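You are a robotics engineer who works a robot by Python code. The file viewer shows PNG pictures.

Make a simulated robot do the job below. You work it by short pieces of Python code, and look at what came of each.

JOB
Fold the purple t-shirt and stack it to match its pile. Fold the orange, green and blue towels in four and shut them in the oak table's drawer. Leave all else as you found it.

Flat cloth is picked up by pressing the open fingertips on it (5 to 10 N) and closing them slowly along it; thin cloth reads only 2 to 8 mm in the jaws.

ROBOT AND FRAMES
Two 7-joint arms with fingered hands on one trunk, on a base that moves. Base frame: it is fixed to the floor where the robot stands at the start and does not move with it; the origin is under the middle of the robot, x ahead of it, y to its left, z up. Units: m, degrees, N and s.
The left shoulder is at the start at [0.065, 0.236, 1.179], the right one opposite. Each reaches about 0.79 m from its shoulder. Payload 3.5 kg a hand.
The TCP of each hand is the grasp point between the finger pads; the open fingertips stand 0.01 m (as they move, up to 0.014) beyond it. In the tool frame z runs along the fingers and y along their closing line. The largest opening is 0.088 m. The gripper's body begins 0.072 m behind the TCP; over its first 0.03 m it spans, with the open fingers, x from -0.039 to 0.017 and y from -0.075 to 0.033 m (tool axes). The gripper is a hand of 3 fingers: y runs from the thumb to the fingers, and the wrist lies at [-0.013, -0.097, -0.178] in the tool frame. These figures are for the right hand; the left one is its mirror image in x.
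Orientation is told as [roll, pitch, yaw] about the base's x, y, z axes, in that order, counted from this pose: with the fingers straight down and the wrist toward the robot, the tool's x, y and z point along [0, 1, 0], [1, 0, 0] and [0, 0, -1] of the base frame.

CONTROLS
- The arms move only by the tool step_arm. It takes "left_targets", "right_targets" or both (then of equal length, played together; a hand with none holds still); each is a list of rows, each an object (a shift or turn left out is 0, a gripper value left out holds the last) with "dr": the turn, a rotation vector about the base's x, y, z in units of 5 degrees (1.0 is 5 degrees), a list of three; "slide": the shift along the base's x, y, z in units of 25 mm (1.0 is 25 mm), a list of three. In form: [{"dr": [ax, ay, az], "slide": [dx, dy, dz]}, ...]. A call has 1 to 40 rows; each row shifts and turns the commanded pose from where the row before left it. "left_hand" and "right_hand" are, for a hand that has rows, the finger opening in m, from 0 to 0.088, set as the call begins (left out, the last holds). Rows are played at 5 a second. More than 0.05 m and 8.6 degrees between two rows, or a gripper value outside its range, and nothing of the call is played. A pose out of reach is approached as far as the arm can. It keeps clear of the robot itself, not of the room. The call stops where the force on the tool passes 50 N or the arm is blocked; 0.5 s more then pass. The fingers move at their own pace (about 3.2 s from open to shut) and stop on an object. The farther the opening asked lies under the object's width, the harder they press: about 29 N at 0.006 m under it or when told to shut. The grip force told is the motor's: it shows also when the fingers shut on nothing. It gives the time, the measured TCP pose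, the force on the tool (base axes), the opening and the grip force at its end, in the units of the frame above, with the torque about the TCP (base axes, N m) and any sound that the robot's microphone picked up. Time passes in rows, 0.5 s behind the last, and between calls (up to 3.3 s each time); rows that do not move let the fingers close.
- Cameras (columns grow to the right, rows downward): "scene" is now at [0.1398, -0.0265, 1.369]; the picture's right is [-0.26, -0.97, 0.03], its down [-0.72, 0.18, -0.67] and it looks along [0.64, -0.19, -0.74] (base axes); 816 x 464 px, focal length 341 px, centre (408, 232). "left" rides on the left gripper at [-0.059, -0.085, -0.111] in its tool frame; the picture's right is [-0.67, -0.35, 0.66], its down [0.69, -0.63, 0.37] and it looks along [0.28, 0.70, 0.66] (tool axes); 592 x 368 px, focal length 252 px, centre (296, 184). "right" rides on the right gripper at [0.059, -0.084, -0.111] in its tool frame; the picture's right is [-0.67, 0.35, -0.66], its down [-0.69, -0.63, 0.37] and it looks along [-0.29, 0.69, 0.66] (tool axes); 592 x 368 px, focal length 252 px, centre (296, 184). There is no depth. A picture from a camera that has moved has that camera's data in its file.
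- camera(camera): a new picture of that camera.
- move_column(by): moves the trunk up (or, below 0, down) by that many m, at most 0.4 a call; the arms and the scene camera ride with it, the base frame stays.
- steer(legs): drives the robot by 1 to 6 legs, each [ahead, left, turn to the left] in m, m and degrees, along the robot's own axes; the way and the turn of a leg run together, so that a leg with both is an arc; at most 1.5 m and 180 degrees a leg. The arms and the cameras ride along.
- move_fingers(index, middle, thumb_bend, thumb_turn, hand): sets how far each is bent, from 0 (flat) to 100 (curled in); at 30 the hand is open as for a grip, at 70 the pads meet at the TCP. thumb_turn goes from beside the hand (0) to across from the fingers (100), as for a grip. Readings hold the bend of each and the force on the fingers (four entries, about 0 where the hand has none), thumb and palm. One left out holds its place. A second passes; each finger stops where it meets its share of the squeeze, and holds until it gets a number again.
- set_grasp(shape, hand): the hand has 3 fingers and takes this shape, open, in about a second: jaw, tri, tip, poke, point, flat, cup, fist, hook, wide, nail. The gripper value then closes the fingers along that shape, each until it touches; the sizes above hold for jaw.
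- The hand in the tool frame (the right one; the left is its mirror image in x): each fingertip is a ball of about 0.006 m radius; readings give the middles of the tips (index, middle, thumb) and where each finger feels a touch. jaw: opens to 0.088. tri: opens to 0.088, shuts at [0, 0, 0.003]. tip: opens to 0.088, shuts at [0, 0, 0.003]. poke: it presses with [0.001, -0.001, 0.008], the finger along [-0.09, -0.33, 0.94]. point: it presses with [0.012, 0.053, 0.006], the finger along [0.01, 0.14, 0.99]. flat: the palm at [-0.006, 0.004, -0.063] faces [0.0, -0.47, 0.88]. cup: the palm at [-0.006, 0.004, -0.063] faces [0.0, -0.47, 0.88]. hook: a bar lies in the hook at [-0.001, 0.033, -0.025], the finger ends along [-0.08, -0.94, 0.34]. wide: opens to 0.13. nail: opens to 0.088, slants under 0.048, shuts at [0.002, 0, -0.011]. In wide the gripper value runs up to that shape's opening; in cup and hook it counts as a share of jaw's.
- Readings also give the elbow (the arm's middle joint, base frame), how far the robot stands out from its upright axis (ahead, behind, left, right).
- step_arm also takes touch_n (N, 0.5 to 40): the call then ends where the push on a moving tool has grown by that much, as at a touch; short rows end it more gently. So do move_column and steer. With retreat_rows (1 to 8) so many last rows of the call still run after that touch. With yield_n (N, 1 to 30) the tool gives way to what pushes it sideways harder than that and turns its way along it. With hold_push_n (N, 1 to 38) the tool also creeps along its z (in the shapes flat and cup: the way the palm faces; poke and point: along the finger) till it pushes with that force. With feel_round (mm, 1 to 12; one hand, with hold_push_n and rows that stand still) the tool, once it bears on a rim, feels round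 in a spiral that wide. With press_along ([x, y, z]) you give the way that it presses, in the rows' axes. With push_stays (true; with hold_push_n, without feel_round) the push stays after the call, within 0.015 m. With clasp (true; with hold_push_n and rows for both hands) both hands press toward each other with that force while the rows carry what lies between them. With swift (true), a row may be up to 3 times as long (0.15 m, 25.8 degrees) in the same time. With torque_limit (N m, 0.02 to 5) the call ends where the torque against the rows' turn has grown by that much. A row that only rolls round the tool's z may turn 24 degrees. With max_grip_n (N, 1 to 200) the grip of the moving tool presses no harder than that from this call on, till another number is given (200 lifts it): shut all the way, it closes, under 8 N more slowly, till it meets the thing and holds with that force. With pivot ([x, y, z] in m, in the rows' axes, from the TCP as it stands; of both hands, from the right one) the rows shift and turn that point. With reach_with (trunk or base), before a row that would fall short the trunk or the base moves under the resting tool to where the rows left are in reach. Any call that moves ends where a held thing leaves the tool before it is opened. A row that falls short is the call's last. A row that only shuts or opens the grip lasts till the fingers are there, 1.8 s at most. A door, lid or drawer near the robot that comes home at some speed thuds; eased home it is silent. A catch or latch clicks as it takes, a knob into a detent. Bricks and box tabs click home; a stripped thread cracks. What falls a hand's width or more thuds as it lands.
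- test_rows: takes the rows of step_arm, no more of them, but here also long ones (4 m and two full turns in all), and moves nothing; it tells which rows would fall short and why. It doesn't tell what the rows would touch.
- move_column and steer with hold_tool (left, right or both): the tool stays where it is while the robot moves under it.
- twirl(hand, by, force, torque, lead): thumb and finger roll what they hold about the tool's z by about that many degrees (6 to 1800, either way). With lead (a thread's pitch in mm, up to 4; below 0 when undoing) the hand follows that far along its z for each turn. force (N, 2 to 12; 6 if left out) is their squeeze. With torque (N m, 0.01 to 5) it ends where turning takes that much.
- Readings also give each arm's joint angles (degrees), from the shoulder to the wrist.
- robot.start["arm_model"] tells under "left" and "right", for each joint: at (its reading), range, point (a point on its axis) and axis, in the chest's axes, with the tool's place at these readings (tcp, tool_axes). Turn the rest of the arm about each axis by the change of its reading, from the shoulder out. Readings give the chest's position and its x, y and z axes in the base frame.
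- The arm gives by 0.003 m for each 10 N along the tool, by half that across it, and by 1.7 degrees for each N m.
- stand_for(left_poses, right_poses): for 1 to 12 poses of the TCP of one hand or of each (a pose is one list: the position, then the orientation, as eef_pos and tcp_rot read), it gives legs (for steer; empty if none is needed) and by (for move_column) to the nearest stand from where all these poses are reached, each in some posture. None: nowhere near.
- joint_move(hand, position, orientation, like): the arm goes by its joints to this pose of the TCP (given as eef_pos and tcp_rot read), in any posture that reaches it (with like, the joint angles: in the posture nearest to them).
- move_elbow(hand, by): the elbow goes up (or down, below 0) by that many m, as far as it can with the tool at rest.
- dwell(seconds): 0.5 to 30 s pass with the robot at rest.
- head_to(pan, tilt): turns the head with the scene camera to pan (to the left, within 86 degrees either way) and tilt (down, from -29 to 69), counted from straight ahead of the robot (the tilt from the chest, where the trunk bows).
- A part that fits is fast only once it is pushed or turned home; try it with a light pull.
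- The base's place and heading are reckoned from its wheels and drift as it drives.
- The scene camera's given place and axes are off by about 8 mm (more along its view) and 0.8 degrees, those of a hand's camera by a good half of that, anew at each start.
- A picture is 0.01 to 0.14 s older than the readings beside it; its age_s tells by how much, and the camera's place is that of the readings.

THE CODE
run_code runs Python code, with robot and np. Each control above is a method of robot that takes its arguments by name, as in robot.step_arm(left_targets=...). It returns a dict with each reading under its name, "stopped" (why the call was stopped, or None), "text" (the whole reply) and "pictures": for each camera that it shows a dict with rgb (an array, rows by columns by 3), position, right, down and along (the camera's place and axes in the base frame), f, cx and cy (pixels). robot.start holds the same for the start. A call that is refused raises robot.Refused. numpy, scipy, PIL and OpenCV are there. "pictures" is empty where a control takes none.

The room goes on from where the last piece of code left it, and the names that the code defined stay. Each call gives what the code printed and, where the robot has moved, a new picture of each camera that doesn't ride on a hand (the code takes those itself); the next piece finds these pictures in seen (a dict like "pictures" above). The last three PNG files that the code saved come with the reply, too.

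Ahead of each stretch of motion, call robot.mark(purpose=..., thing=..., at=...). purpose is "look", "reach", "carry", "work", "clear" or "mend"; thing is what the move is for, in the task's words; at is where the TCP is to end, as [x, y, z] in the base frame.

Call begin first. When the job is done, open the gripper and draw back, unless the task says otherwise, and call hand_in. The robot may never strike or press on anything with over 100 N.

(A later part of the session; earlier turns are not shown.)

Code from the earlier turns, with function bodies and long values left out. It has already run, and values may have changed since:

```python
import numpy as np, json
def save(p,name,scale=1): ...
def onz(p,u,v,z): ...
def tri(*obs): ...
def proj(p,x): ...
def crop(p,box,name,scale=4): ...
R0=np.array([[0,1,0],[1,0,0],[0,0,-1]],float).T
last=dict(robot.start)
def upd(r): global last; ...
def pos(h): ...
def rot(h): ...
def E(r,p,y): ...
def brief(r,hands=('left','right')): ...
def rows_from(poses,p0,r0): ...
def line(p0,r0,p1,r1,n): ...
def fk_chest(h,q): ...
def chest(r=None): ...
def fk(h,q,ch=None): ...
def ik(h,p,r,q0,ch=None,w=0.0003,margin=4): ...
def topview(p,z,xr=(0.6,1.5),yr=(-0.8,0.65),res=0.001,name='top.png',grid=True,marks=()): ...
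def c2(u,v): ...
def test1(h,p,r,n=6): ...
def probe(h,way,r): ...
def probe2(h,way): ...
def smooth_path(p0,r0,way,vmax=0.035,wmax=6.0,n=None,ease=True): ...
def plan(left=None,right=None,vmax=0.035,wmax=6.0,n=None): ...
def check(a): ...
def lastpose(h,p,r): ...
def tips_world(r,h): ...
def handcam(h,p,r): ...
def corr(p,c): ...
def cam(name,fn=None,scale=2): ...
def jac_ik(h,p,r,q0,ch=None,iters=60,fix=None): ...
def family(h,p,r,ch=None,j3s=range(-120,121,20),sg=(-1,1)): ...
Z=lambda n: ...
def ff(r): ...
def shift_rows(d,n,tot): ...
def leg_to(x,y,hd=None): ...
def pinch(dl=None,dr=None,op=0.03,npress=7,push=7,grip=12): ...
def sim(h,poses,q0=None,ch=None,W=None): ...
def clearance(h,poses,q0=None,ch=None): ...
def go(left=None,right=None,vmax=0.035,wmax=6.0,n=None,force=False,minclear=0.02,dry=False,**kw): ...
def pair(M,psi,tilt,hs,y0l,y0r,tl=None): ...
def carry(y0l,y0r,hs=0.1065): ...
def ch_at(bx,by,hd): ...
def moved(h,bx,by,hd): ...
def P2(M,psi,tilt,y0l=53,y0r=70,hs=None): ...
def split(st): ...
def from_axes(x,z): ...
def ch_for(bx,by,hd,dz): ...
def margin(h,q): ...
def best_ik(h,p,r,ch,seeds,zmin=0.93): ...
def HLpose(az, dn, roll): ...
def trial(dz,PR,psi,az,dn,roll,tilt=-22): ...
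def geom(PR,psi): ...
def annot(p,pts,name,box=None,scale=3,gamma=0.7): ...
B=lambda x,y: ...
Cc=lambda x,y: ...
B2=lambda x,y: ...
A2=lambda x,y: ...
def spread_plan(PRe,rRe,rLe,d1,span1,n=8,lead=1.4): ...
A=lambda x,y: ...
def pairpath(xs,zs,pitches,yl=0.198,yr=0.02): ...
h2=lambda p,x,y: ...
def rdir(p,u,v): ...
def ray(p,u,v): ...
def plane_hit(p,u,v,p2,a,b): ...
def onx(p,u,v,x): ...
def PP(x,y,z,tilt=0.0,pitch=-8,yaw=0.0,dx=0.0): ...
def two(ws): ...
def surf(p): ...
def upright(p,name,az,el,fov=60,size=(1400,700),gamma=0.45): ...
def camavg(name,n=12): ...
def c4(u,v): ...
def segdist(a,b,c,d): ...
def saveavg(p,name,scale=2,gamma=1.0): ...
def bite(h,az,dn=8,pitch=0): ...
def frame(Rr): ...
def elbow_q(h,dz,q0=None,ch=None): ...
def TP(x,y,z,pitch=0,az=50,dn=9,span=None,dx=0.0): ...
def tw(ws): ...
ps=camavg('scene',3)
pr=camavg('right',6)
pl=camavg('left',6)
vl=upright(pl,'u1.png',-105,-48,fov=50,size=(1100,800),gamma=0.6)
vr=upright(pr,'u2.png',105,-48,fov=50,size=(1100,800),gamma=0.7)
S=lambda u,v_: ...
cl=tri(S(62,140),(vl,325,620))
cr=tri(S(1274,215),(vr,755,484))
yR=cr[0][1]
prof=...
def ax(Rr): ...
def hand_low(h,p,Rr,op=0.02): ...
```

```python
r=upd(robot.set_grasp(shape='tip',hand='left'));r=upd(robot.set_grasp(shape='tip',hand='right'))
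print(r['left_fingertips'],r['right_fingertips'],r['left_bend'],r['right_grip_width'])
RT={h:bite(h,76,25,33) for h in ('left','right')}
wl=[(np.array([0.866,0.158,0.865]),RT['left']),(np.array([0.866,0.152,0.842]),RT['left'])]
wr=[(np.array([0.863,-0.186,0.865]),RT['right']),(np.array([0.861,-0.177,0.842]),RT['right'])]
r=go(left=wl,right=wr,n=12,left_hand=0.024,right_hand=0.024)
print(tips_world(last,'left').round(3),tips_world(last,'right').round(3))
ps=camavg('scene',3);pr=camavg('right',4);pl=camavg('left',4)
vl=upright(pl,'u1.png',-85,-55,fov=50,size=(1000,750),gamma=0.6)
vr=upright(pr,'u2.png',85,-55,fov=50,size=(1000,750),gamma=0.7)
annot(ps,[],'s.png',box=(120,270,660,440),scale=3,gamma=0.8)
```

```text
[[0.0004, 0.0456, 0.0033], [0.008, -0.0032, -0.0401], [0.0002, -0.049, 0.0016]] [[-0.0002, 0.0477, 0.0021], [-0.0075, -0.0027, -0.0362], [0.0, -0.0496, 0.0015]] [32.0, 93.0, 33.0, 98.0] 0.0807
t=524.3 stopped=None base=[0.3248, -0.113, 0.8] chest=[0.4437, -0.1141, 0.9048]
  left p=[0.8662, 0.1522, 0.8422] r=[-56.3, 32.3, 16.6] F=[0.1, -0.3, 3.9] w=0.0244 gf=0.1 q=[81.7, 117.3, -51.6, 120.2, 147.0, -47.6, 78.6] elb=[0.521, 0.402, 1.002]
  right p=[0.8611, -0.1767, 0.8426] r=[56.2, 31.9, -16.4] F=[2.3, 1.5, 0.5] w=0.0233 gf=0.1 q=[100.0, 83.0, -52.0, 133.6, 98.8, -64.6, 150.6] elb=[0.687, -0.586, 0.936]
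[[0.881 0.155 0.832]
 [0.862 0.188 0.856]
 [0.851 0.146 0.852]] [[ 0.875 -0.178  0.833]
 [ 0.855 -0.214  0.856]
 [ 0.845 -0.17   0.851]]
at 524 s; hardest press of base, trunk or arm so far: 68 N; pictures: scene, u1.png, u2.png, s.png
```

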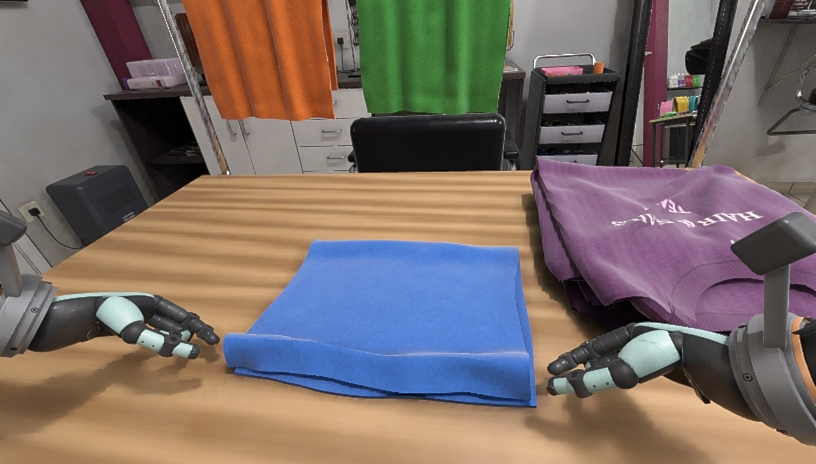

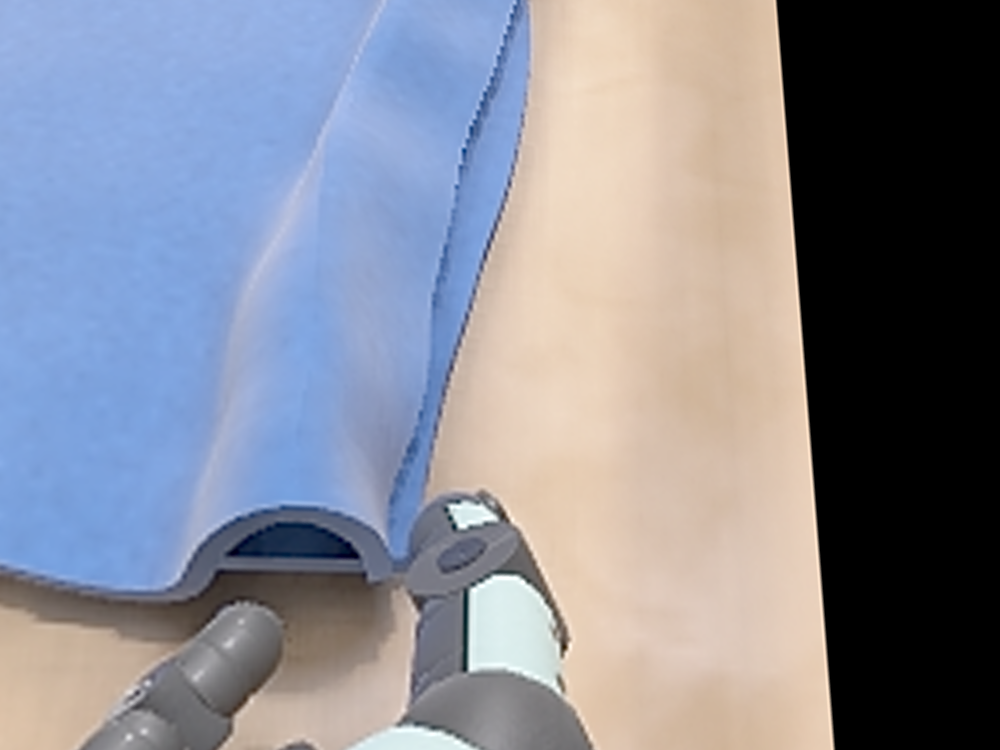

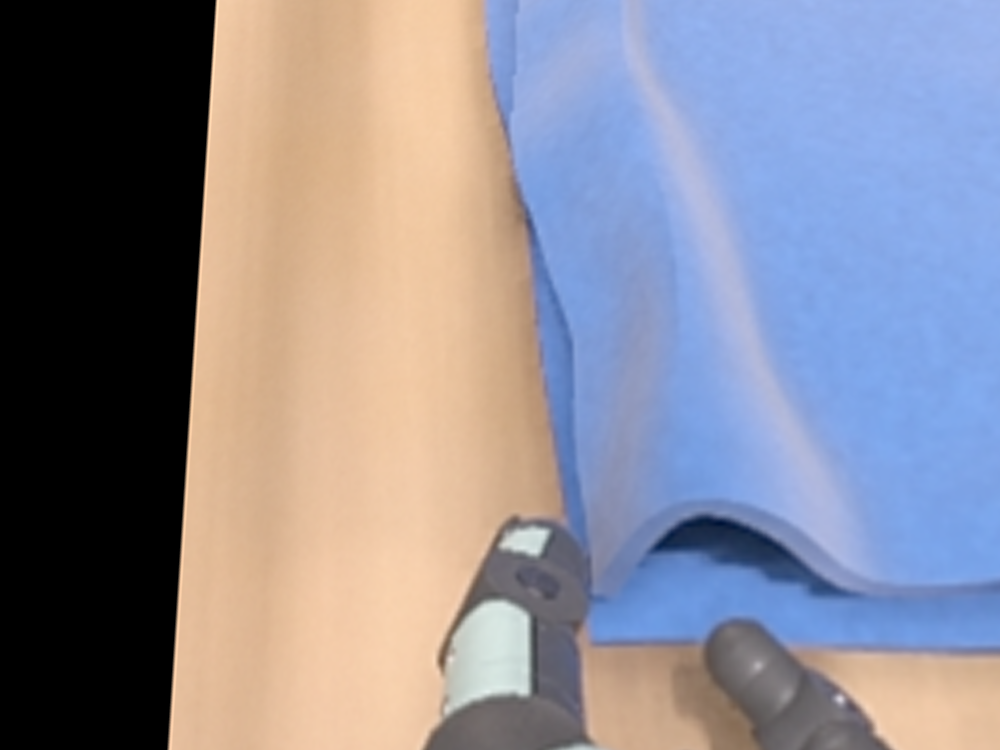

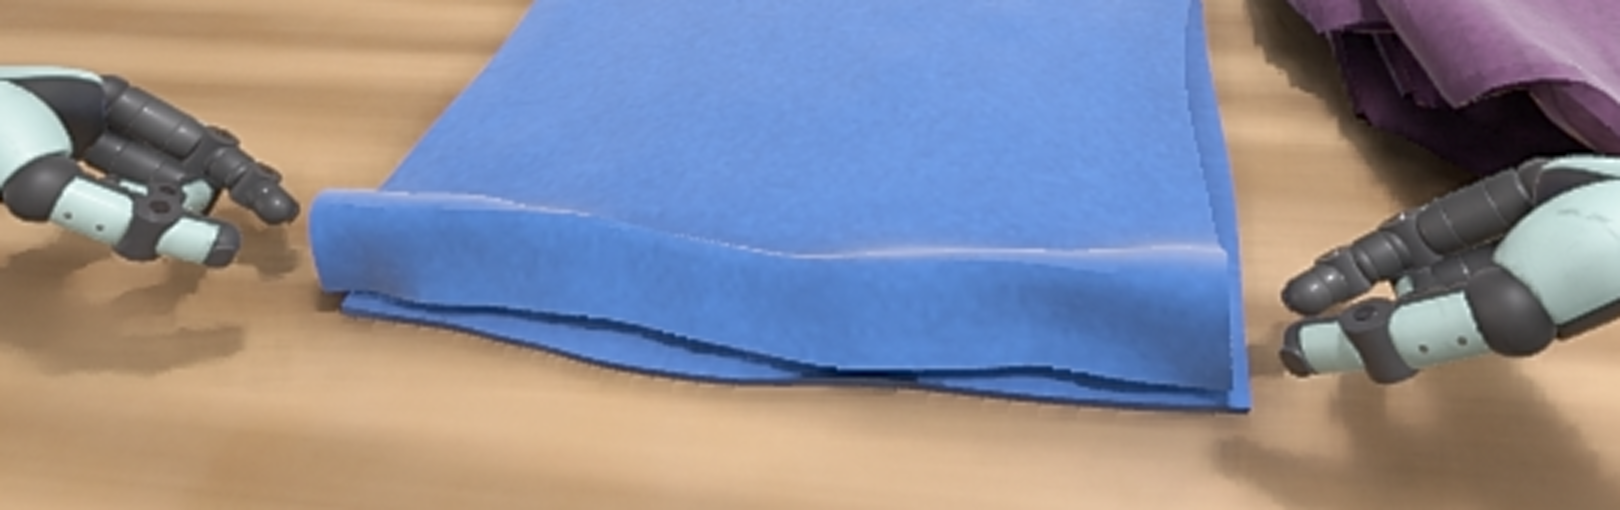

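```python
def ony(p,u,v_,y):
    d=rdir(p,u,v_);return p['position']+d*(y-p['position'][1])/d[1]
print([ony(vl,*uv,0.135).round(3) for uv in ((215,570),(295,522),(368,575))],[ony(vr,*uv,-0.158).round(3) for uv in ((610,595),(705,515),(840,590))])
wl=[(np.array([0.864,0.143,0.831]),RT['left']),(np.array([0.863,0.110,0.830]),RT['left'])]
wr=[(np.array([0.861,-0.167,0.831]),RT['right']),(np.array([0.860,-0.134,0.830]),RT['right'])]
r=go(left=wl,right=wr,vmax=0.007)
ps=camavg('scene',2);pr=camavg('right',3);pl=camavg('left',3)
vl=upright(pl,'u1.png',-85,-55,fov=50,size=(1000,750),gamma=0.6)
vr=upright(pr,'u2.png',85,-55,fov=50,size=(1000,750),gamma=0.7)
annot(ps,[],'s.png',box=(120,270,660,440),scale=3,gamma=0.8)
```

```text
[array([0.894, 0.135, 0.812]), array([0.877, 0.135, 0.832]), array([0.868, 0.135, 0.815])] [array([ 0.86 , -0.158,  0.81 ]), array([ 0.873, -0.158,  0.838]), array([ 0.903, -0.158,  0.804])]
t=526.4 stopped=None base=[0.3248, -0.113, 0.8] chest=[0.4439, -0.1139, 0.9048]
  left p=[0.863, 0.1102, 0.8296] r=[-55.8, 31.9, 16.4] F=[-1.5, -1.0, 4.7] w=0.0244 gf=0.0 q=[80.4, 112.4, -47.6, 125.9, 132.7, -44.6, 92.8] elb=[0.542, 0.405, 0.988]
  right p=[0.8597, -0.1337, 0.829] r=[56.1, 31.9, -16.4] F=[1.8, 0.3, -1.2] w=0.0233 gf=0.1 q=[102.6, 73.2, -55.6, 132.9, 91.3, -69.6, 160.8] elb=[0.726, -0.553, 0.921]
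at 526 s; hardest press of base, trunk or arm so far: 68 N; pictures: scene, u1.png, u2.png, s.png
```

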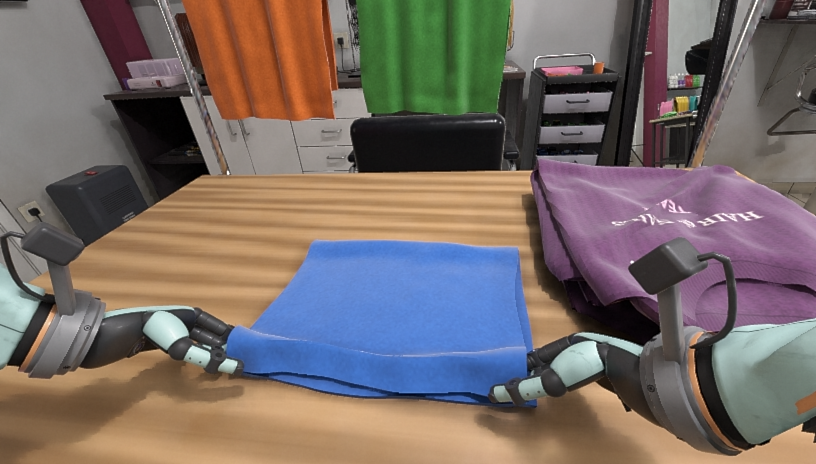

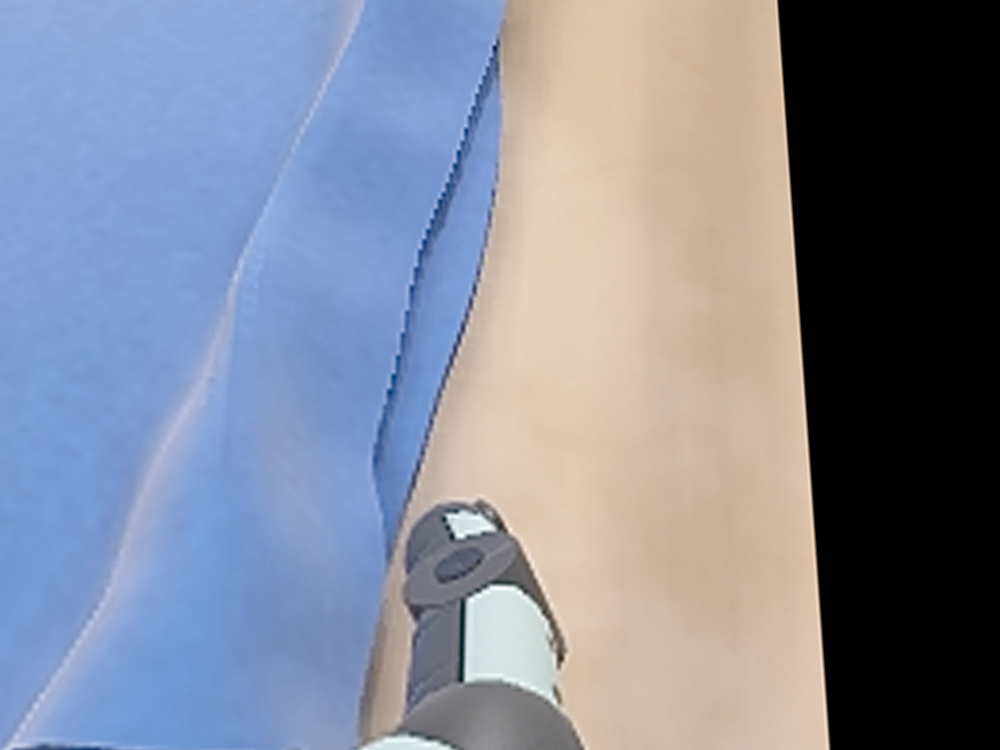

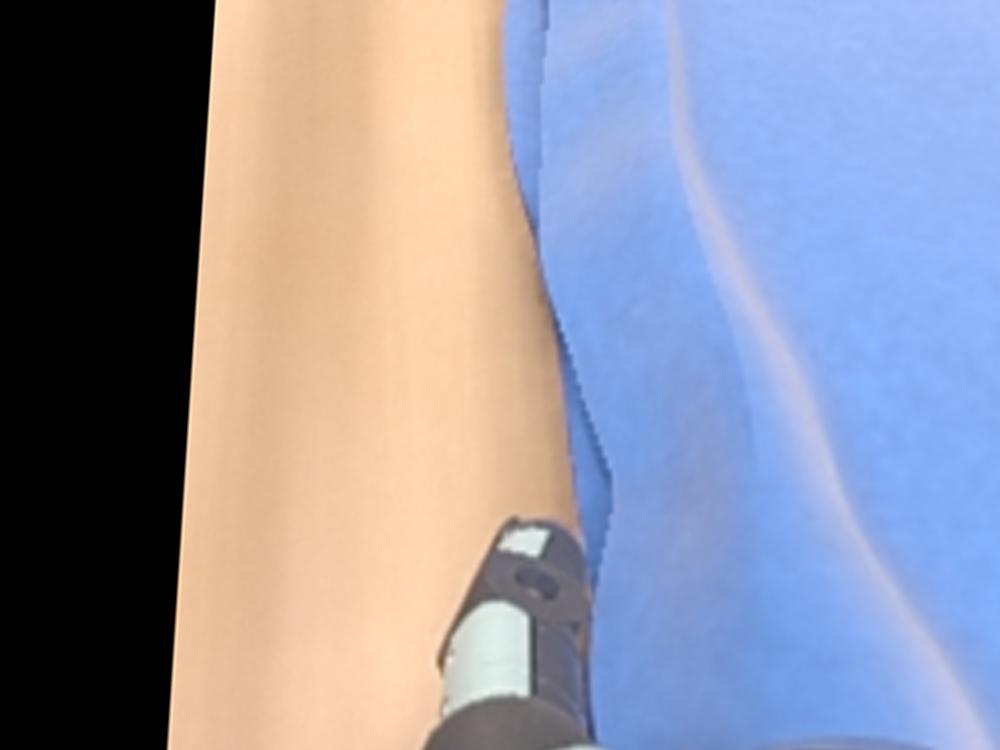

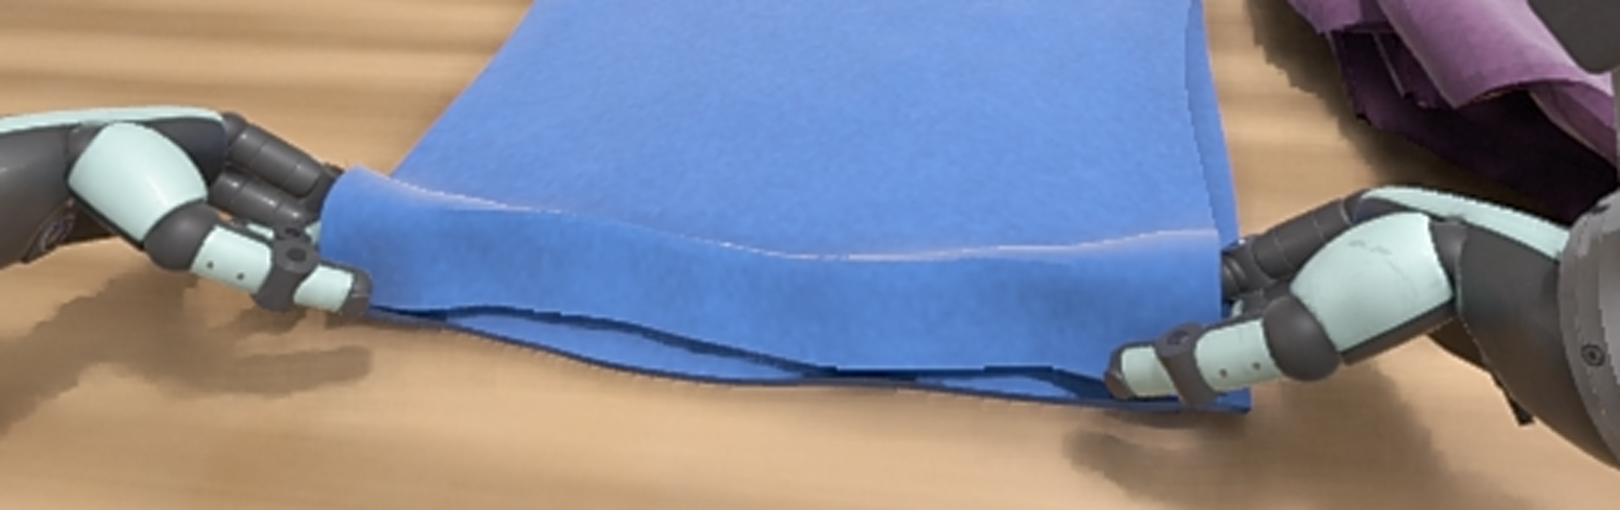

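```python
fold0=[onz(*h2(ps,*uv),0.812).round(3) for uv in ((640,481),(800,481),(1025,493))];print(fold0)
d=np.array([0.003,0,0.003])
r=upd(robot.step_arm(left_targets=shift_rows(d,4,8),right_targets=shift_rows(d,4,8),left_hand=0,right_hand=0,max_grip_n=15));brief(r,['left','right'])
print(r['left_fingertips'],r['right_fingertips'])
SPAN=0.245;yc=-0.014
robot.mark(purpose='mend',thing='blue towel',at=[1.13,-0.14,0.998])
up=[TP(0.90,yc,0.88,33,76,22),TP(1.0,yc,0.965,28,72,16),TP(1.13,yc-0.006,0.998,18,66,10)]
if min(r['left_finger_force'],r['right_finger_force'])>9 and go(**tw(up),vmax=0.022,dry=True):
    r=go(**tw(up),vmax=0.022)
ps=camavg('scene',2);saveavg(ps,'s.png');topview(ps,0.806,(0.72,1.25),(-0.27,0.27),0.0006,'top.png');
```

```text
[array([1.096, 0.122, 0.812]), array([ 1.101, -0.004,  0.812]), array([ 1.091, -0.169,  0.812])]
t=528.5 stopped=None base=[0.3248, -0.113, 0.8] chest=[0.4439, -0.114, 0.9048]
  left p=[0.866, 0.1098, 0.8327] r=[-55.8, 31.9, 16.4] F=[-1.7, -0.9, 2.5] w=0.0 gf=15.0 q=[80.8, 111.7, -47.2, 125.1, 132.7, -45.6, 93.5] elb=[0.544, 0.405, 0.987]
  right p=[0.8638, -0.1342, 0.8326] r=[56.1, 31.9, -16.4] F=[1.7, 2.1, -1.9] w=0.0 gf=15.5 q=[103.0, 73.1, -55.4, 131.9, 92.3, -69.6, 159.9] elb=[0.726, -0.552, 0.923]
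[[-0.0018, 0.0039, 0.0042], [0.0082, -0.0026, -0.0444], [0.0016, -0.0067, 0.0032]] [[0.0008, 0.0078, 0.004], [-0.0069, -0.0026, -0.0432], [-0.0004, -0.0037, 0.0045]]
clear left 0.073 (17, np.float64(0.0)) end q [109.  67. -45.  68. 107. -60. 102.] elbow [0.739 0.306 0.937] maxerr 0.0
clear right 0.061 (0, np.float64(0.0)) end q [117.  51. -52.  73.  83. -60. 131.] elbow [ 0.791 -0.443  0.946] maxerr 0.0
rows 18 ok True
t=532.6 stopped=None base=[0.3248, -0.113, 0.8] chest=[0.4456, -0.1139, 0.9041]
  left p=[1.1303, 0.1024, 0.9976] r=[-72.6, 16.1, 25.2] F=[-0.8, -1.1, 2.6] w=0.0 gf=14.8 q=[110.8, 69.3, -48.5, 69.6, 108.7, -57.3, 102.1] elb=[0.73, 0.31, 0.947]
  right p=[1.1298, -0.1418, 0.9975] r=[72.6, 16.3, -24.8] F=[1.4, 2.3, -0.8] w=0.0 gf=15.1 q=[116.9, 51.3, -50.9, 73.7, 83.0, -61.0, 131.2] elb=[0.788, -0.446, 0.946]
at 533 s; hardest press of base, trunk or arm so far: 68 N; pictures: scene, s.png, top.png
```

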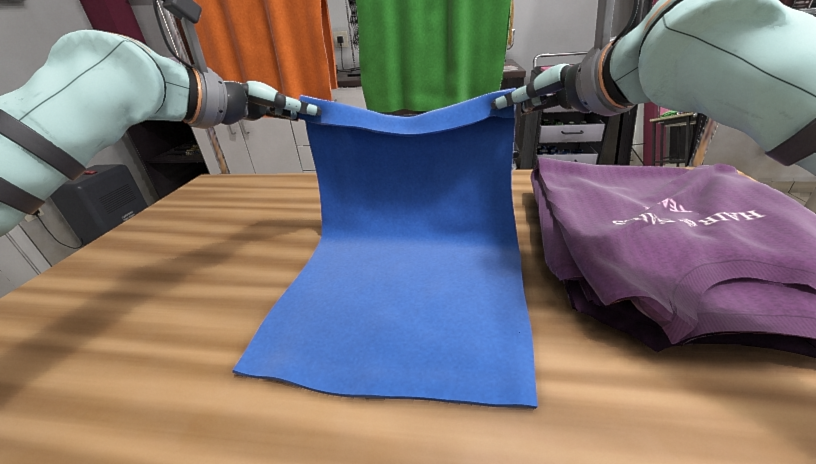

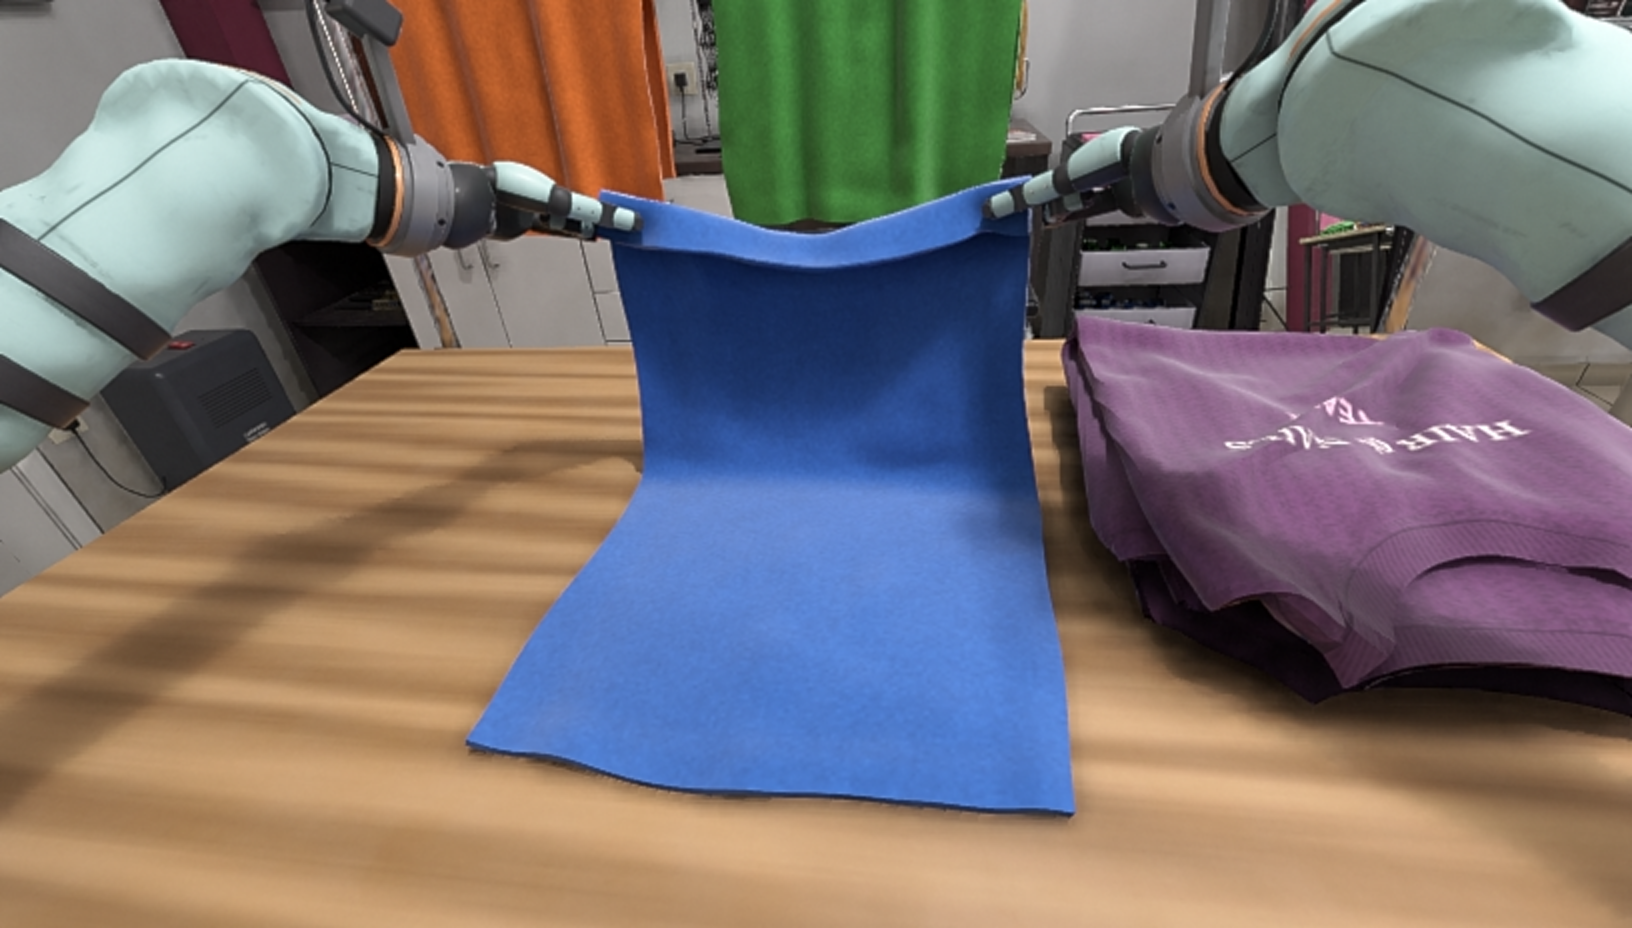

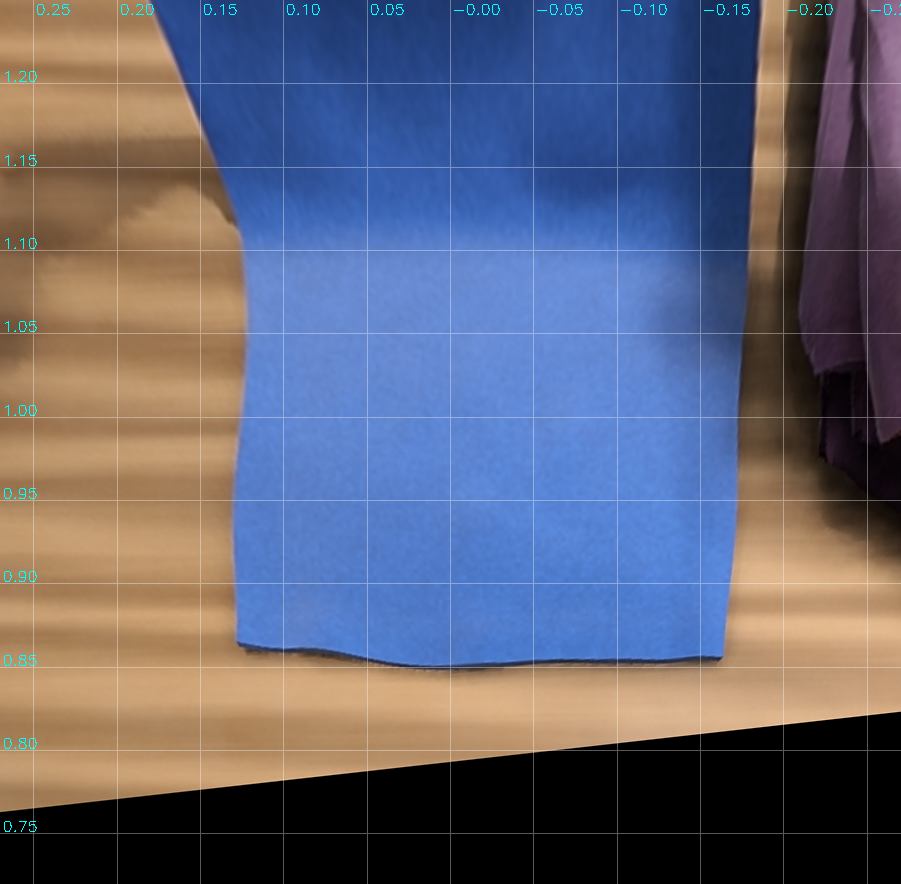

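```python
SPAN=0.252;yc=-0.021
robot.mark(purpose='mend',thing='blue towel',at=[0.915,-0.147,0.845])
lay2=[TP(1.06,yc,0.957,33,70,12),TP(0.985,yc,0.90,50,73,14),TP(0.915,yc,0.845,64,76,16)]
print(hand_low('right',*lay2[-1]['right'],op=0.03))
if go(**tw(lay2),vmax=0.02,dry=True):
    r=go(**tw(lay2),vmax=0.02)
ps=camavg('scene',2);saveavg(ps,'s.png');topview(ps,0.812,(0.72,1.25),(-0.27,0.27),0.0006,'top.png');
pr=camavg('right',3);saveavg(pr,'r.png')
```

```text
0.8129201165673725
clear left 0.08 (0, np.float64(0.0)) end q [ 97.  92. -56. 102. 150. -82. 122.] elbow [0.639 0.388 0.945] maxerr 0.0002
clear right 0.052 (16, np.float64(1.0)) end q [104.  69. -54. 108. 126. -77. 153.] elbow [ 0.745 -0.533  0.918] maxerr 0.0002
rows 17 ok True
t=537.2 stopped=None base=[0.3248, -0.1131, 0.8] chest=[0.4449, -0.114, 0.9039]
  left p=[0.915, 0.1056, 0.8451] r=[-47.3, 60.6, 29.9] F=[-1.9, 0.9, 4.5] w=0.0 gf=14.9 q=[96.0, 92.5, -53.7, 101.7, 150.3, -82.5, 122.1] elb=[0.633, 0.387, 0.946]
  right p=[0.9155, -0.1472, 0.8454] r=[47.0, 60.6, -30.3] F=[3.1, 2.8, 0.1] w=0.0 gf=14.9 q=[106.0, 69.1, -55.8, 108.2, 126.8, -76.9, 153.6] elb=[0.742, -0.535, 0.924]
at 537 s; hardest press of base, trunk or arm so far: 68 N; pictures: scene, s.png, top.png, r.png
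```

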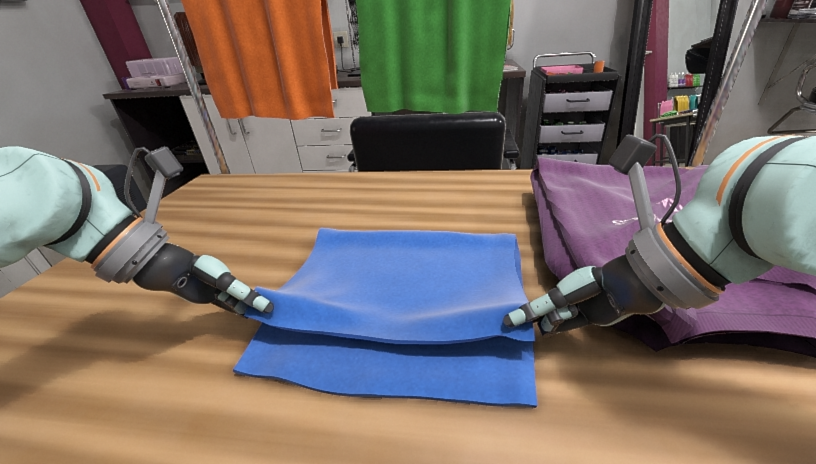

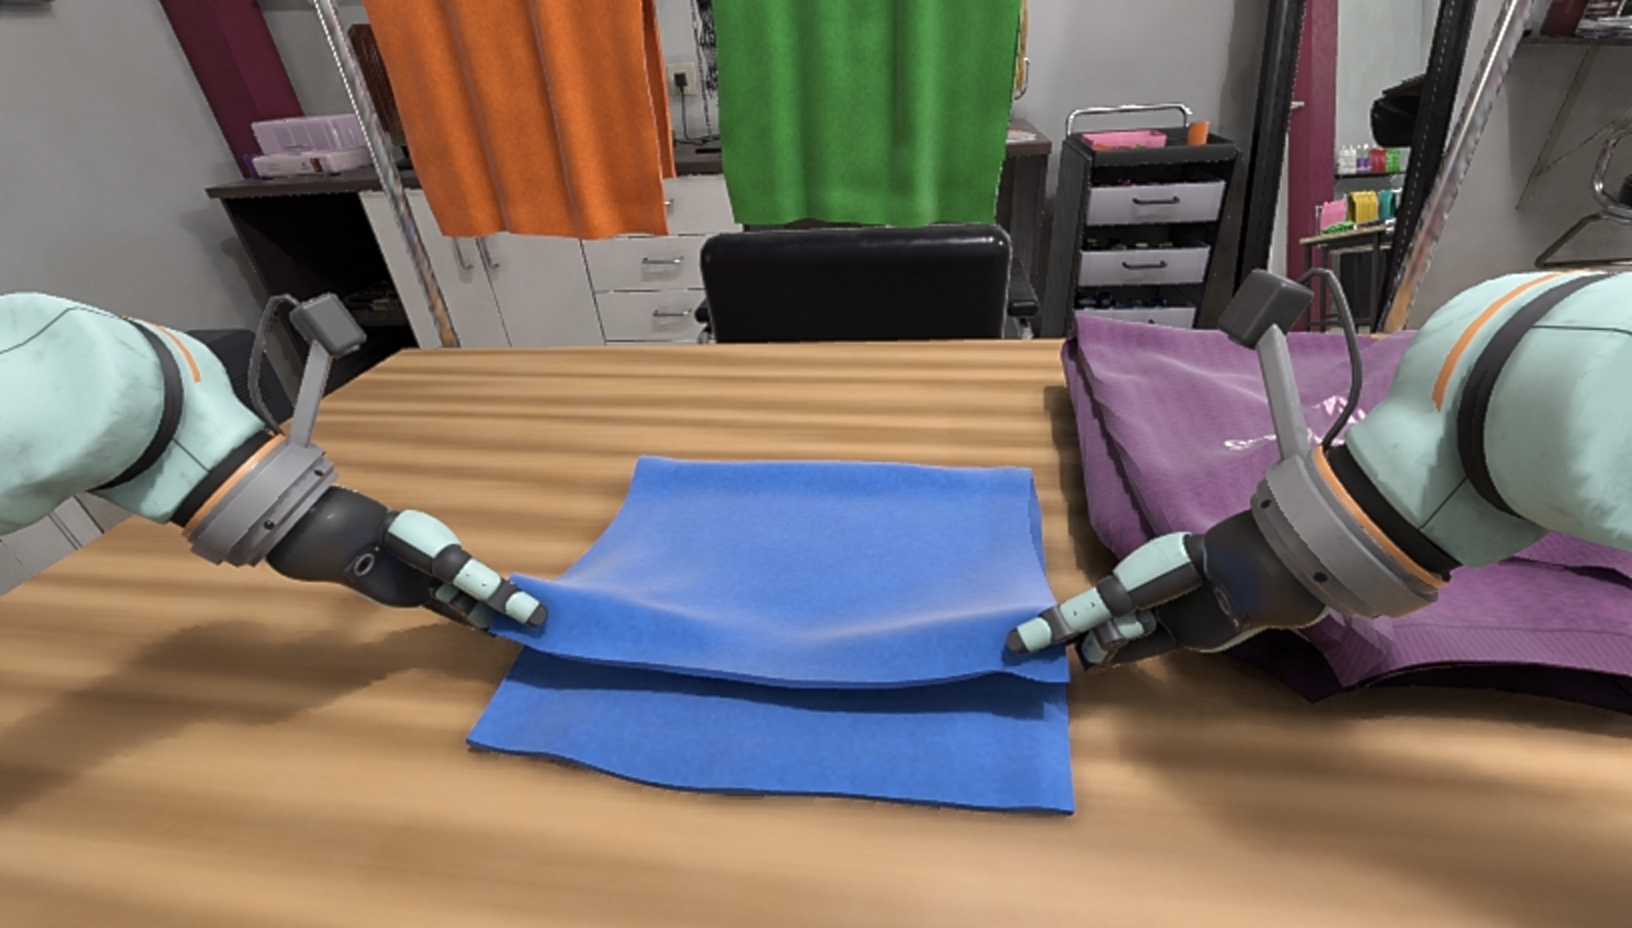

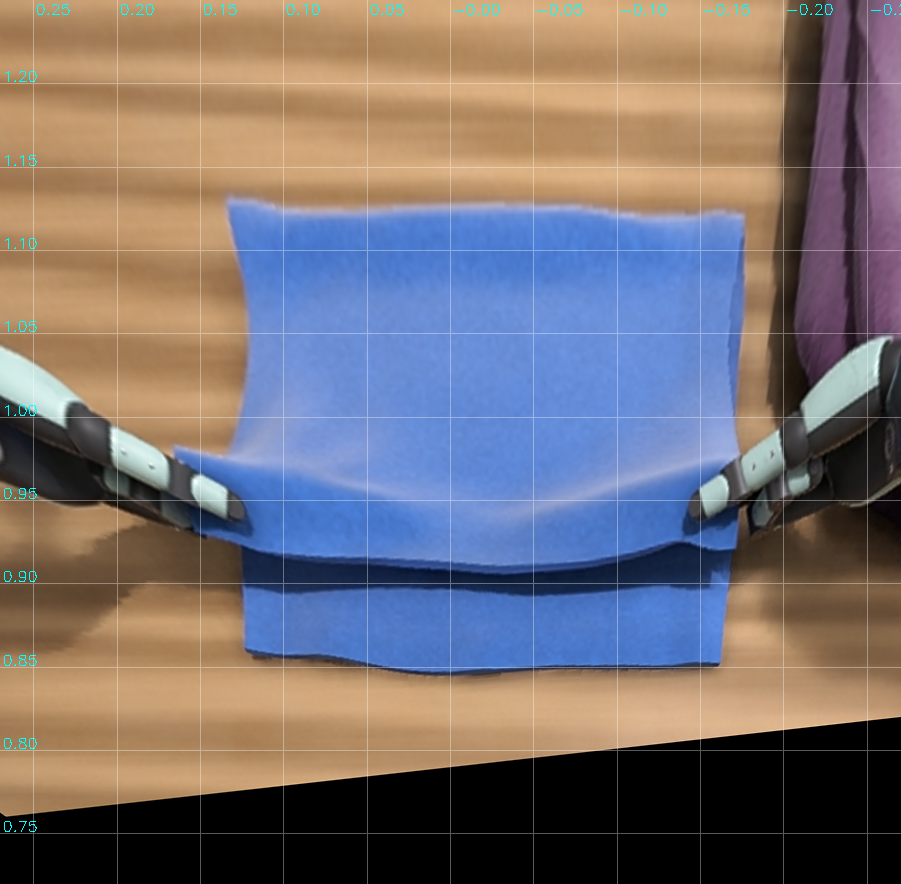

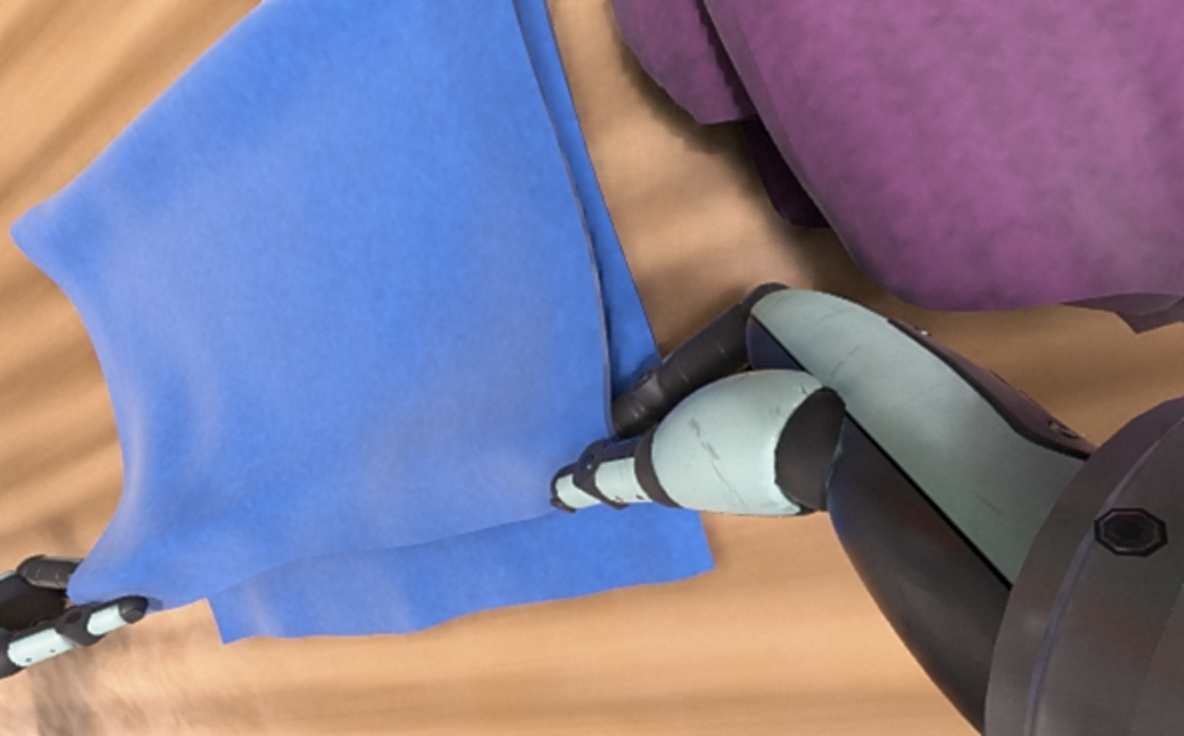

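```python
yc=-0.02
lay3=[TP(0.895,yc,0.862,66,76,17),TP(0.879,yc,0.838,70,76,20)]
print(hand_low('right',*lay3[-1]['right'],op=0.02))
if go(**tw(lay3),vmax=0.009,dry=True):
    r=go(**tw(lay3),vmax=0.009)
ps=camavg('scene',2);saveavg(ps,'s.png');topview(ps,0.812,(0.72,1.25),(-0.27,0.27),0.0006,'top.png');
pr=camavg('right',3);saveavg(pr,'r.png')
```

```text
0.8084603303181341
clear left 0.1 (0, np.float64(0.2)) end q [ 96.  94. -55. 104. 156. -89. 125.] elbow [0.632 0.391 0.947] maxerr 0.0001
clear right 0.058 (0, np.float64(1.0)) end q [106.  70. -57. 111. 135. -80. 154.] elbow [ 0.742 -0.535  0.925] maxerr 0.0001
rows 9 ok True
t=539.6 stopped=None base=[0.3248, -0.113, 0.8] chest=[0.4447, -0.1141, 0.9039]
  left p=[0.8788, 0.1058, 0.8381] r=[-36.2, 65.9, 36.3] F=[1.0, -2.7, 3.3] w=0.0 gf=14.9 q=[96.2, 94.2, -54.8, 104.3, 157.1, -89.8, 125.4] elb=[0.6261, 0.389, 0.95]
  right p=[0.8787, -0.1464, 0.8377] r=[37.0, 66.0, -35.9] F=[2.2, 3.7, -0.9] w=0.0 gf=15.1 q=[106.1, 70.2, -56.8, 111.1, 134.7, -79.7, 154.8] elb=[0.738, -0.538, 0.926]
at 540 s; hardest press of base, trunk or arm so far: 68 N; pictures: scene, s.png, top.png, r.png
```

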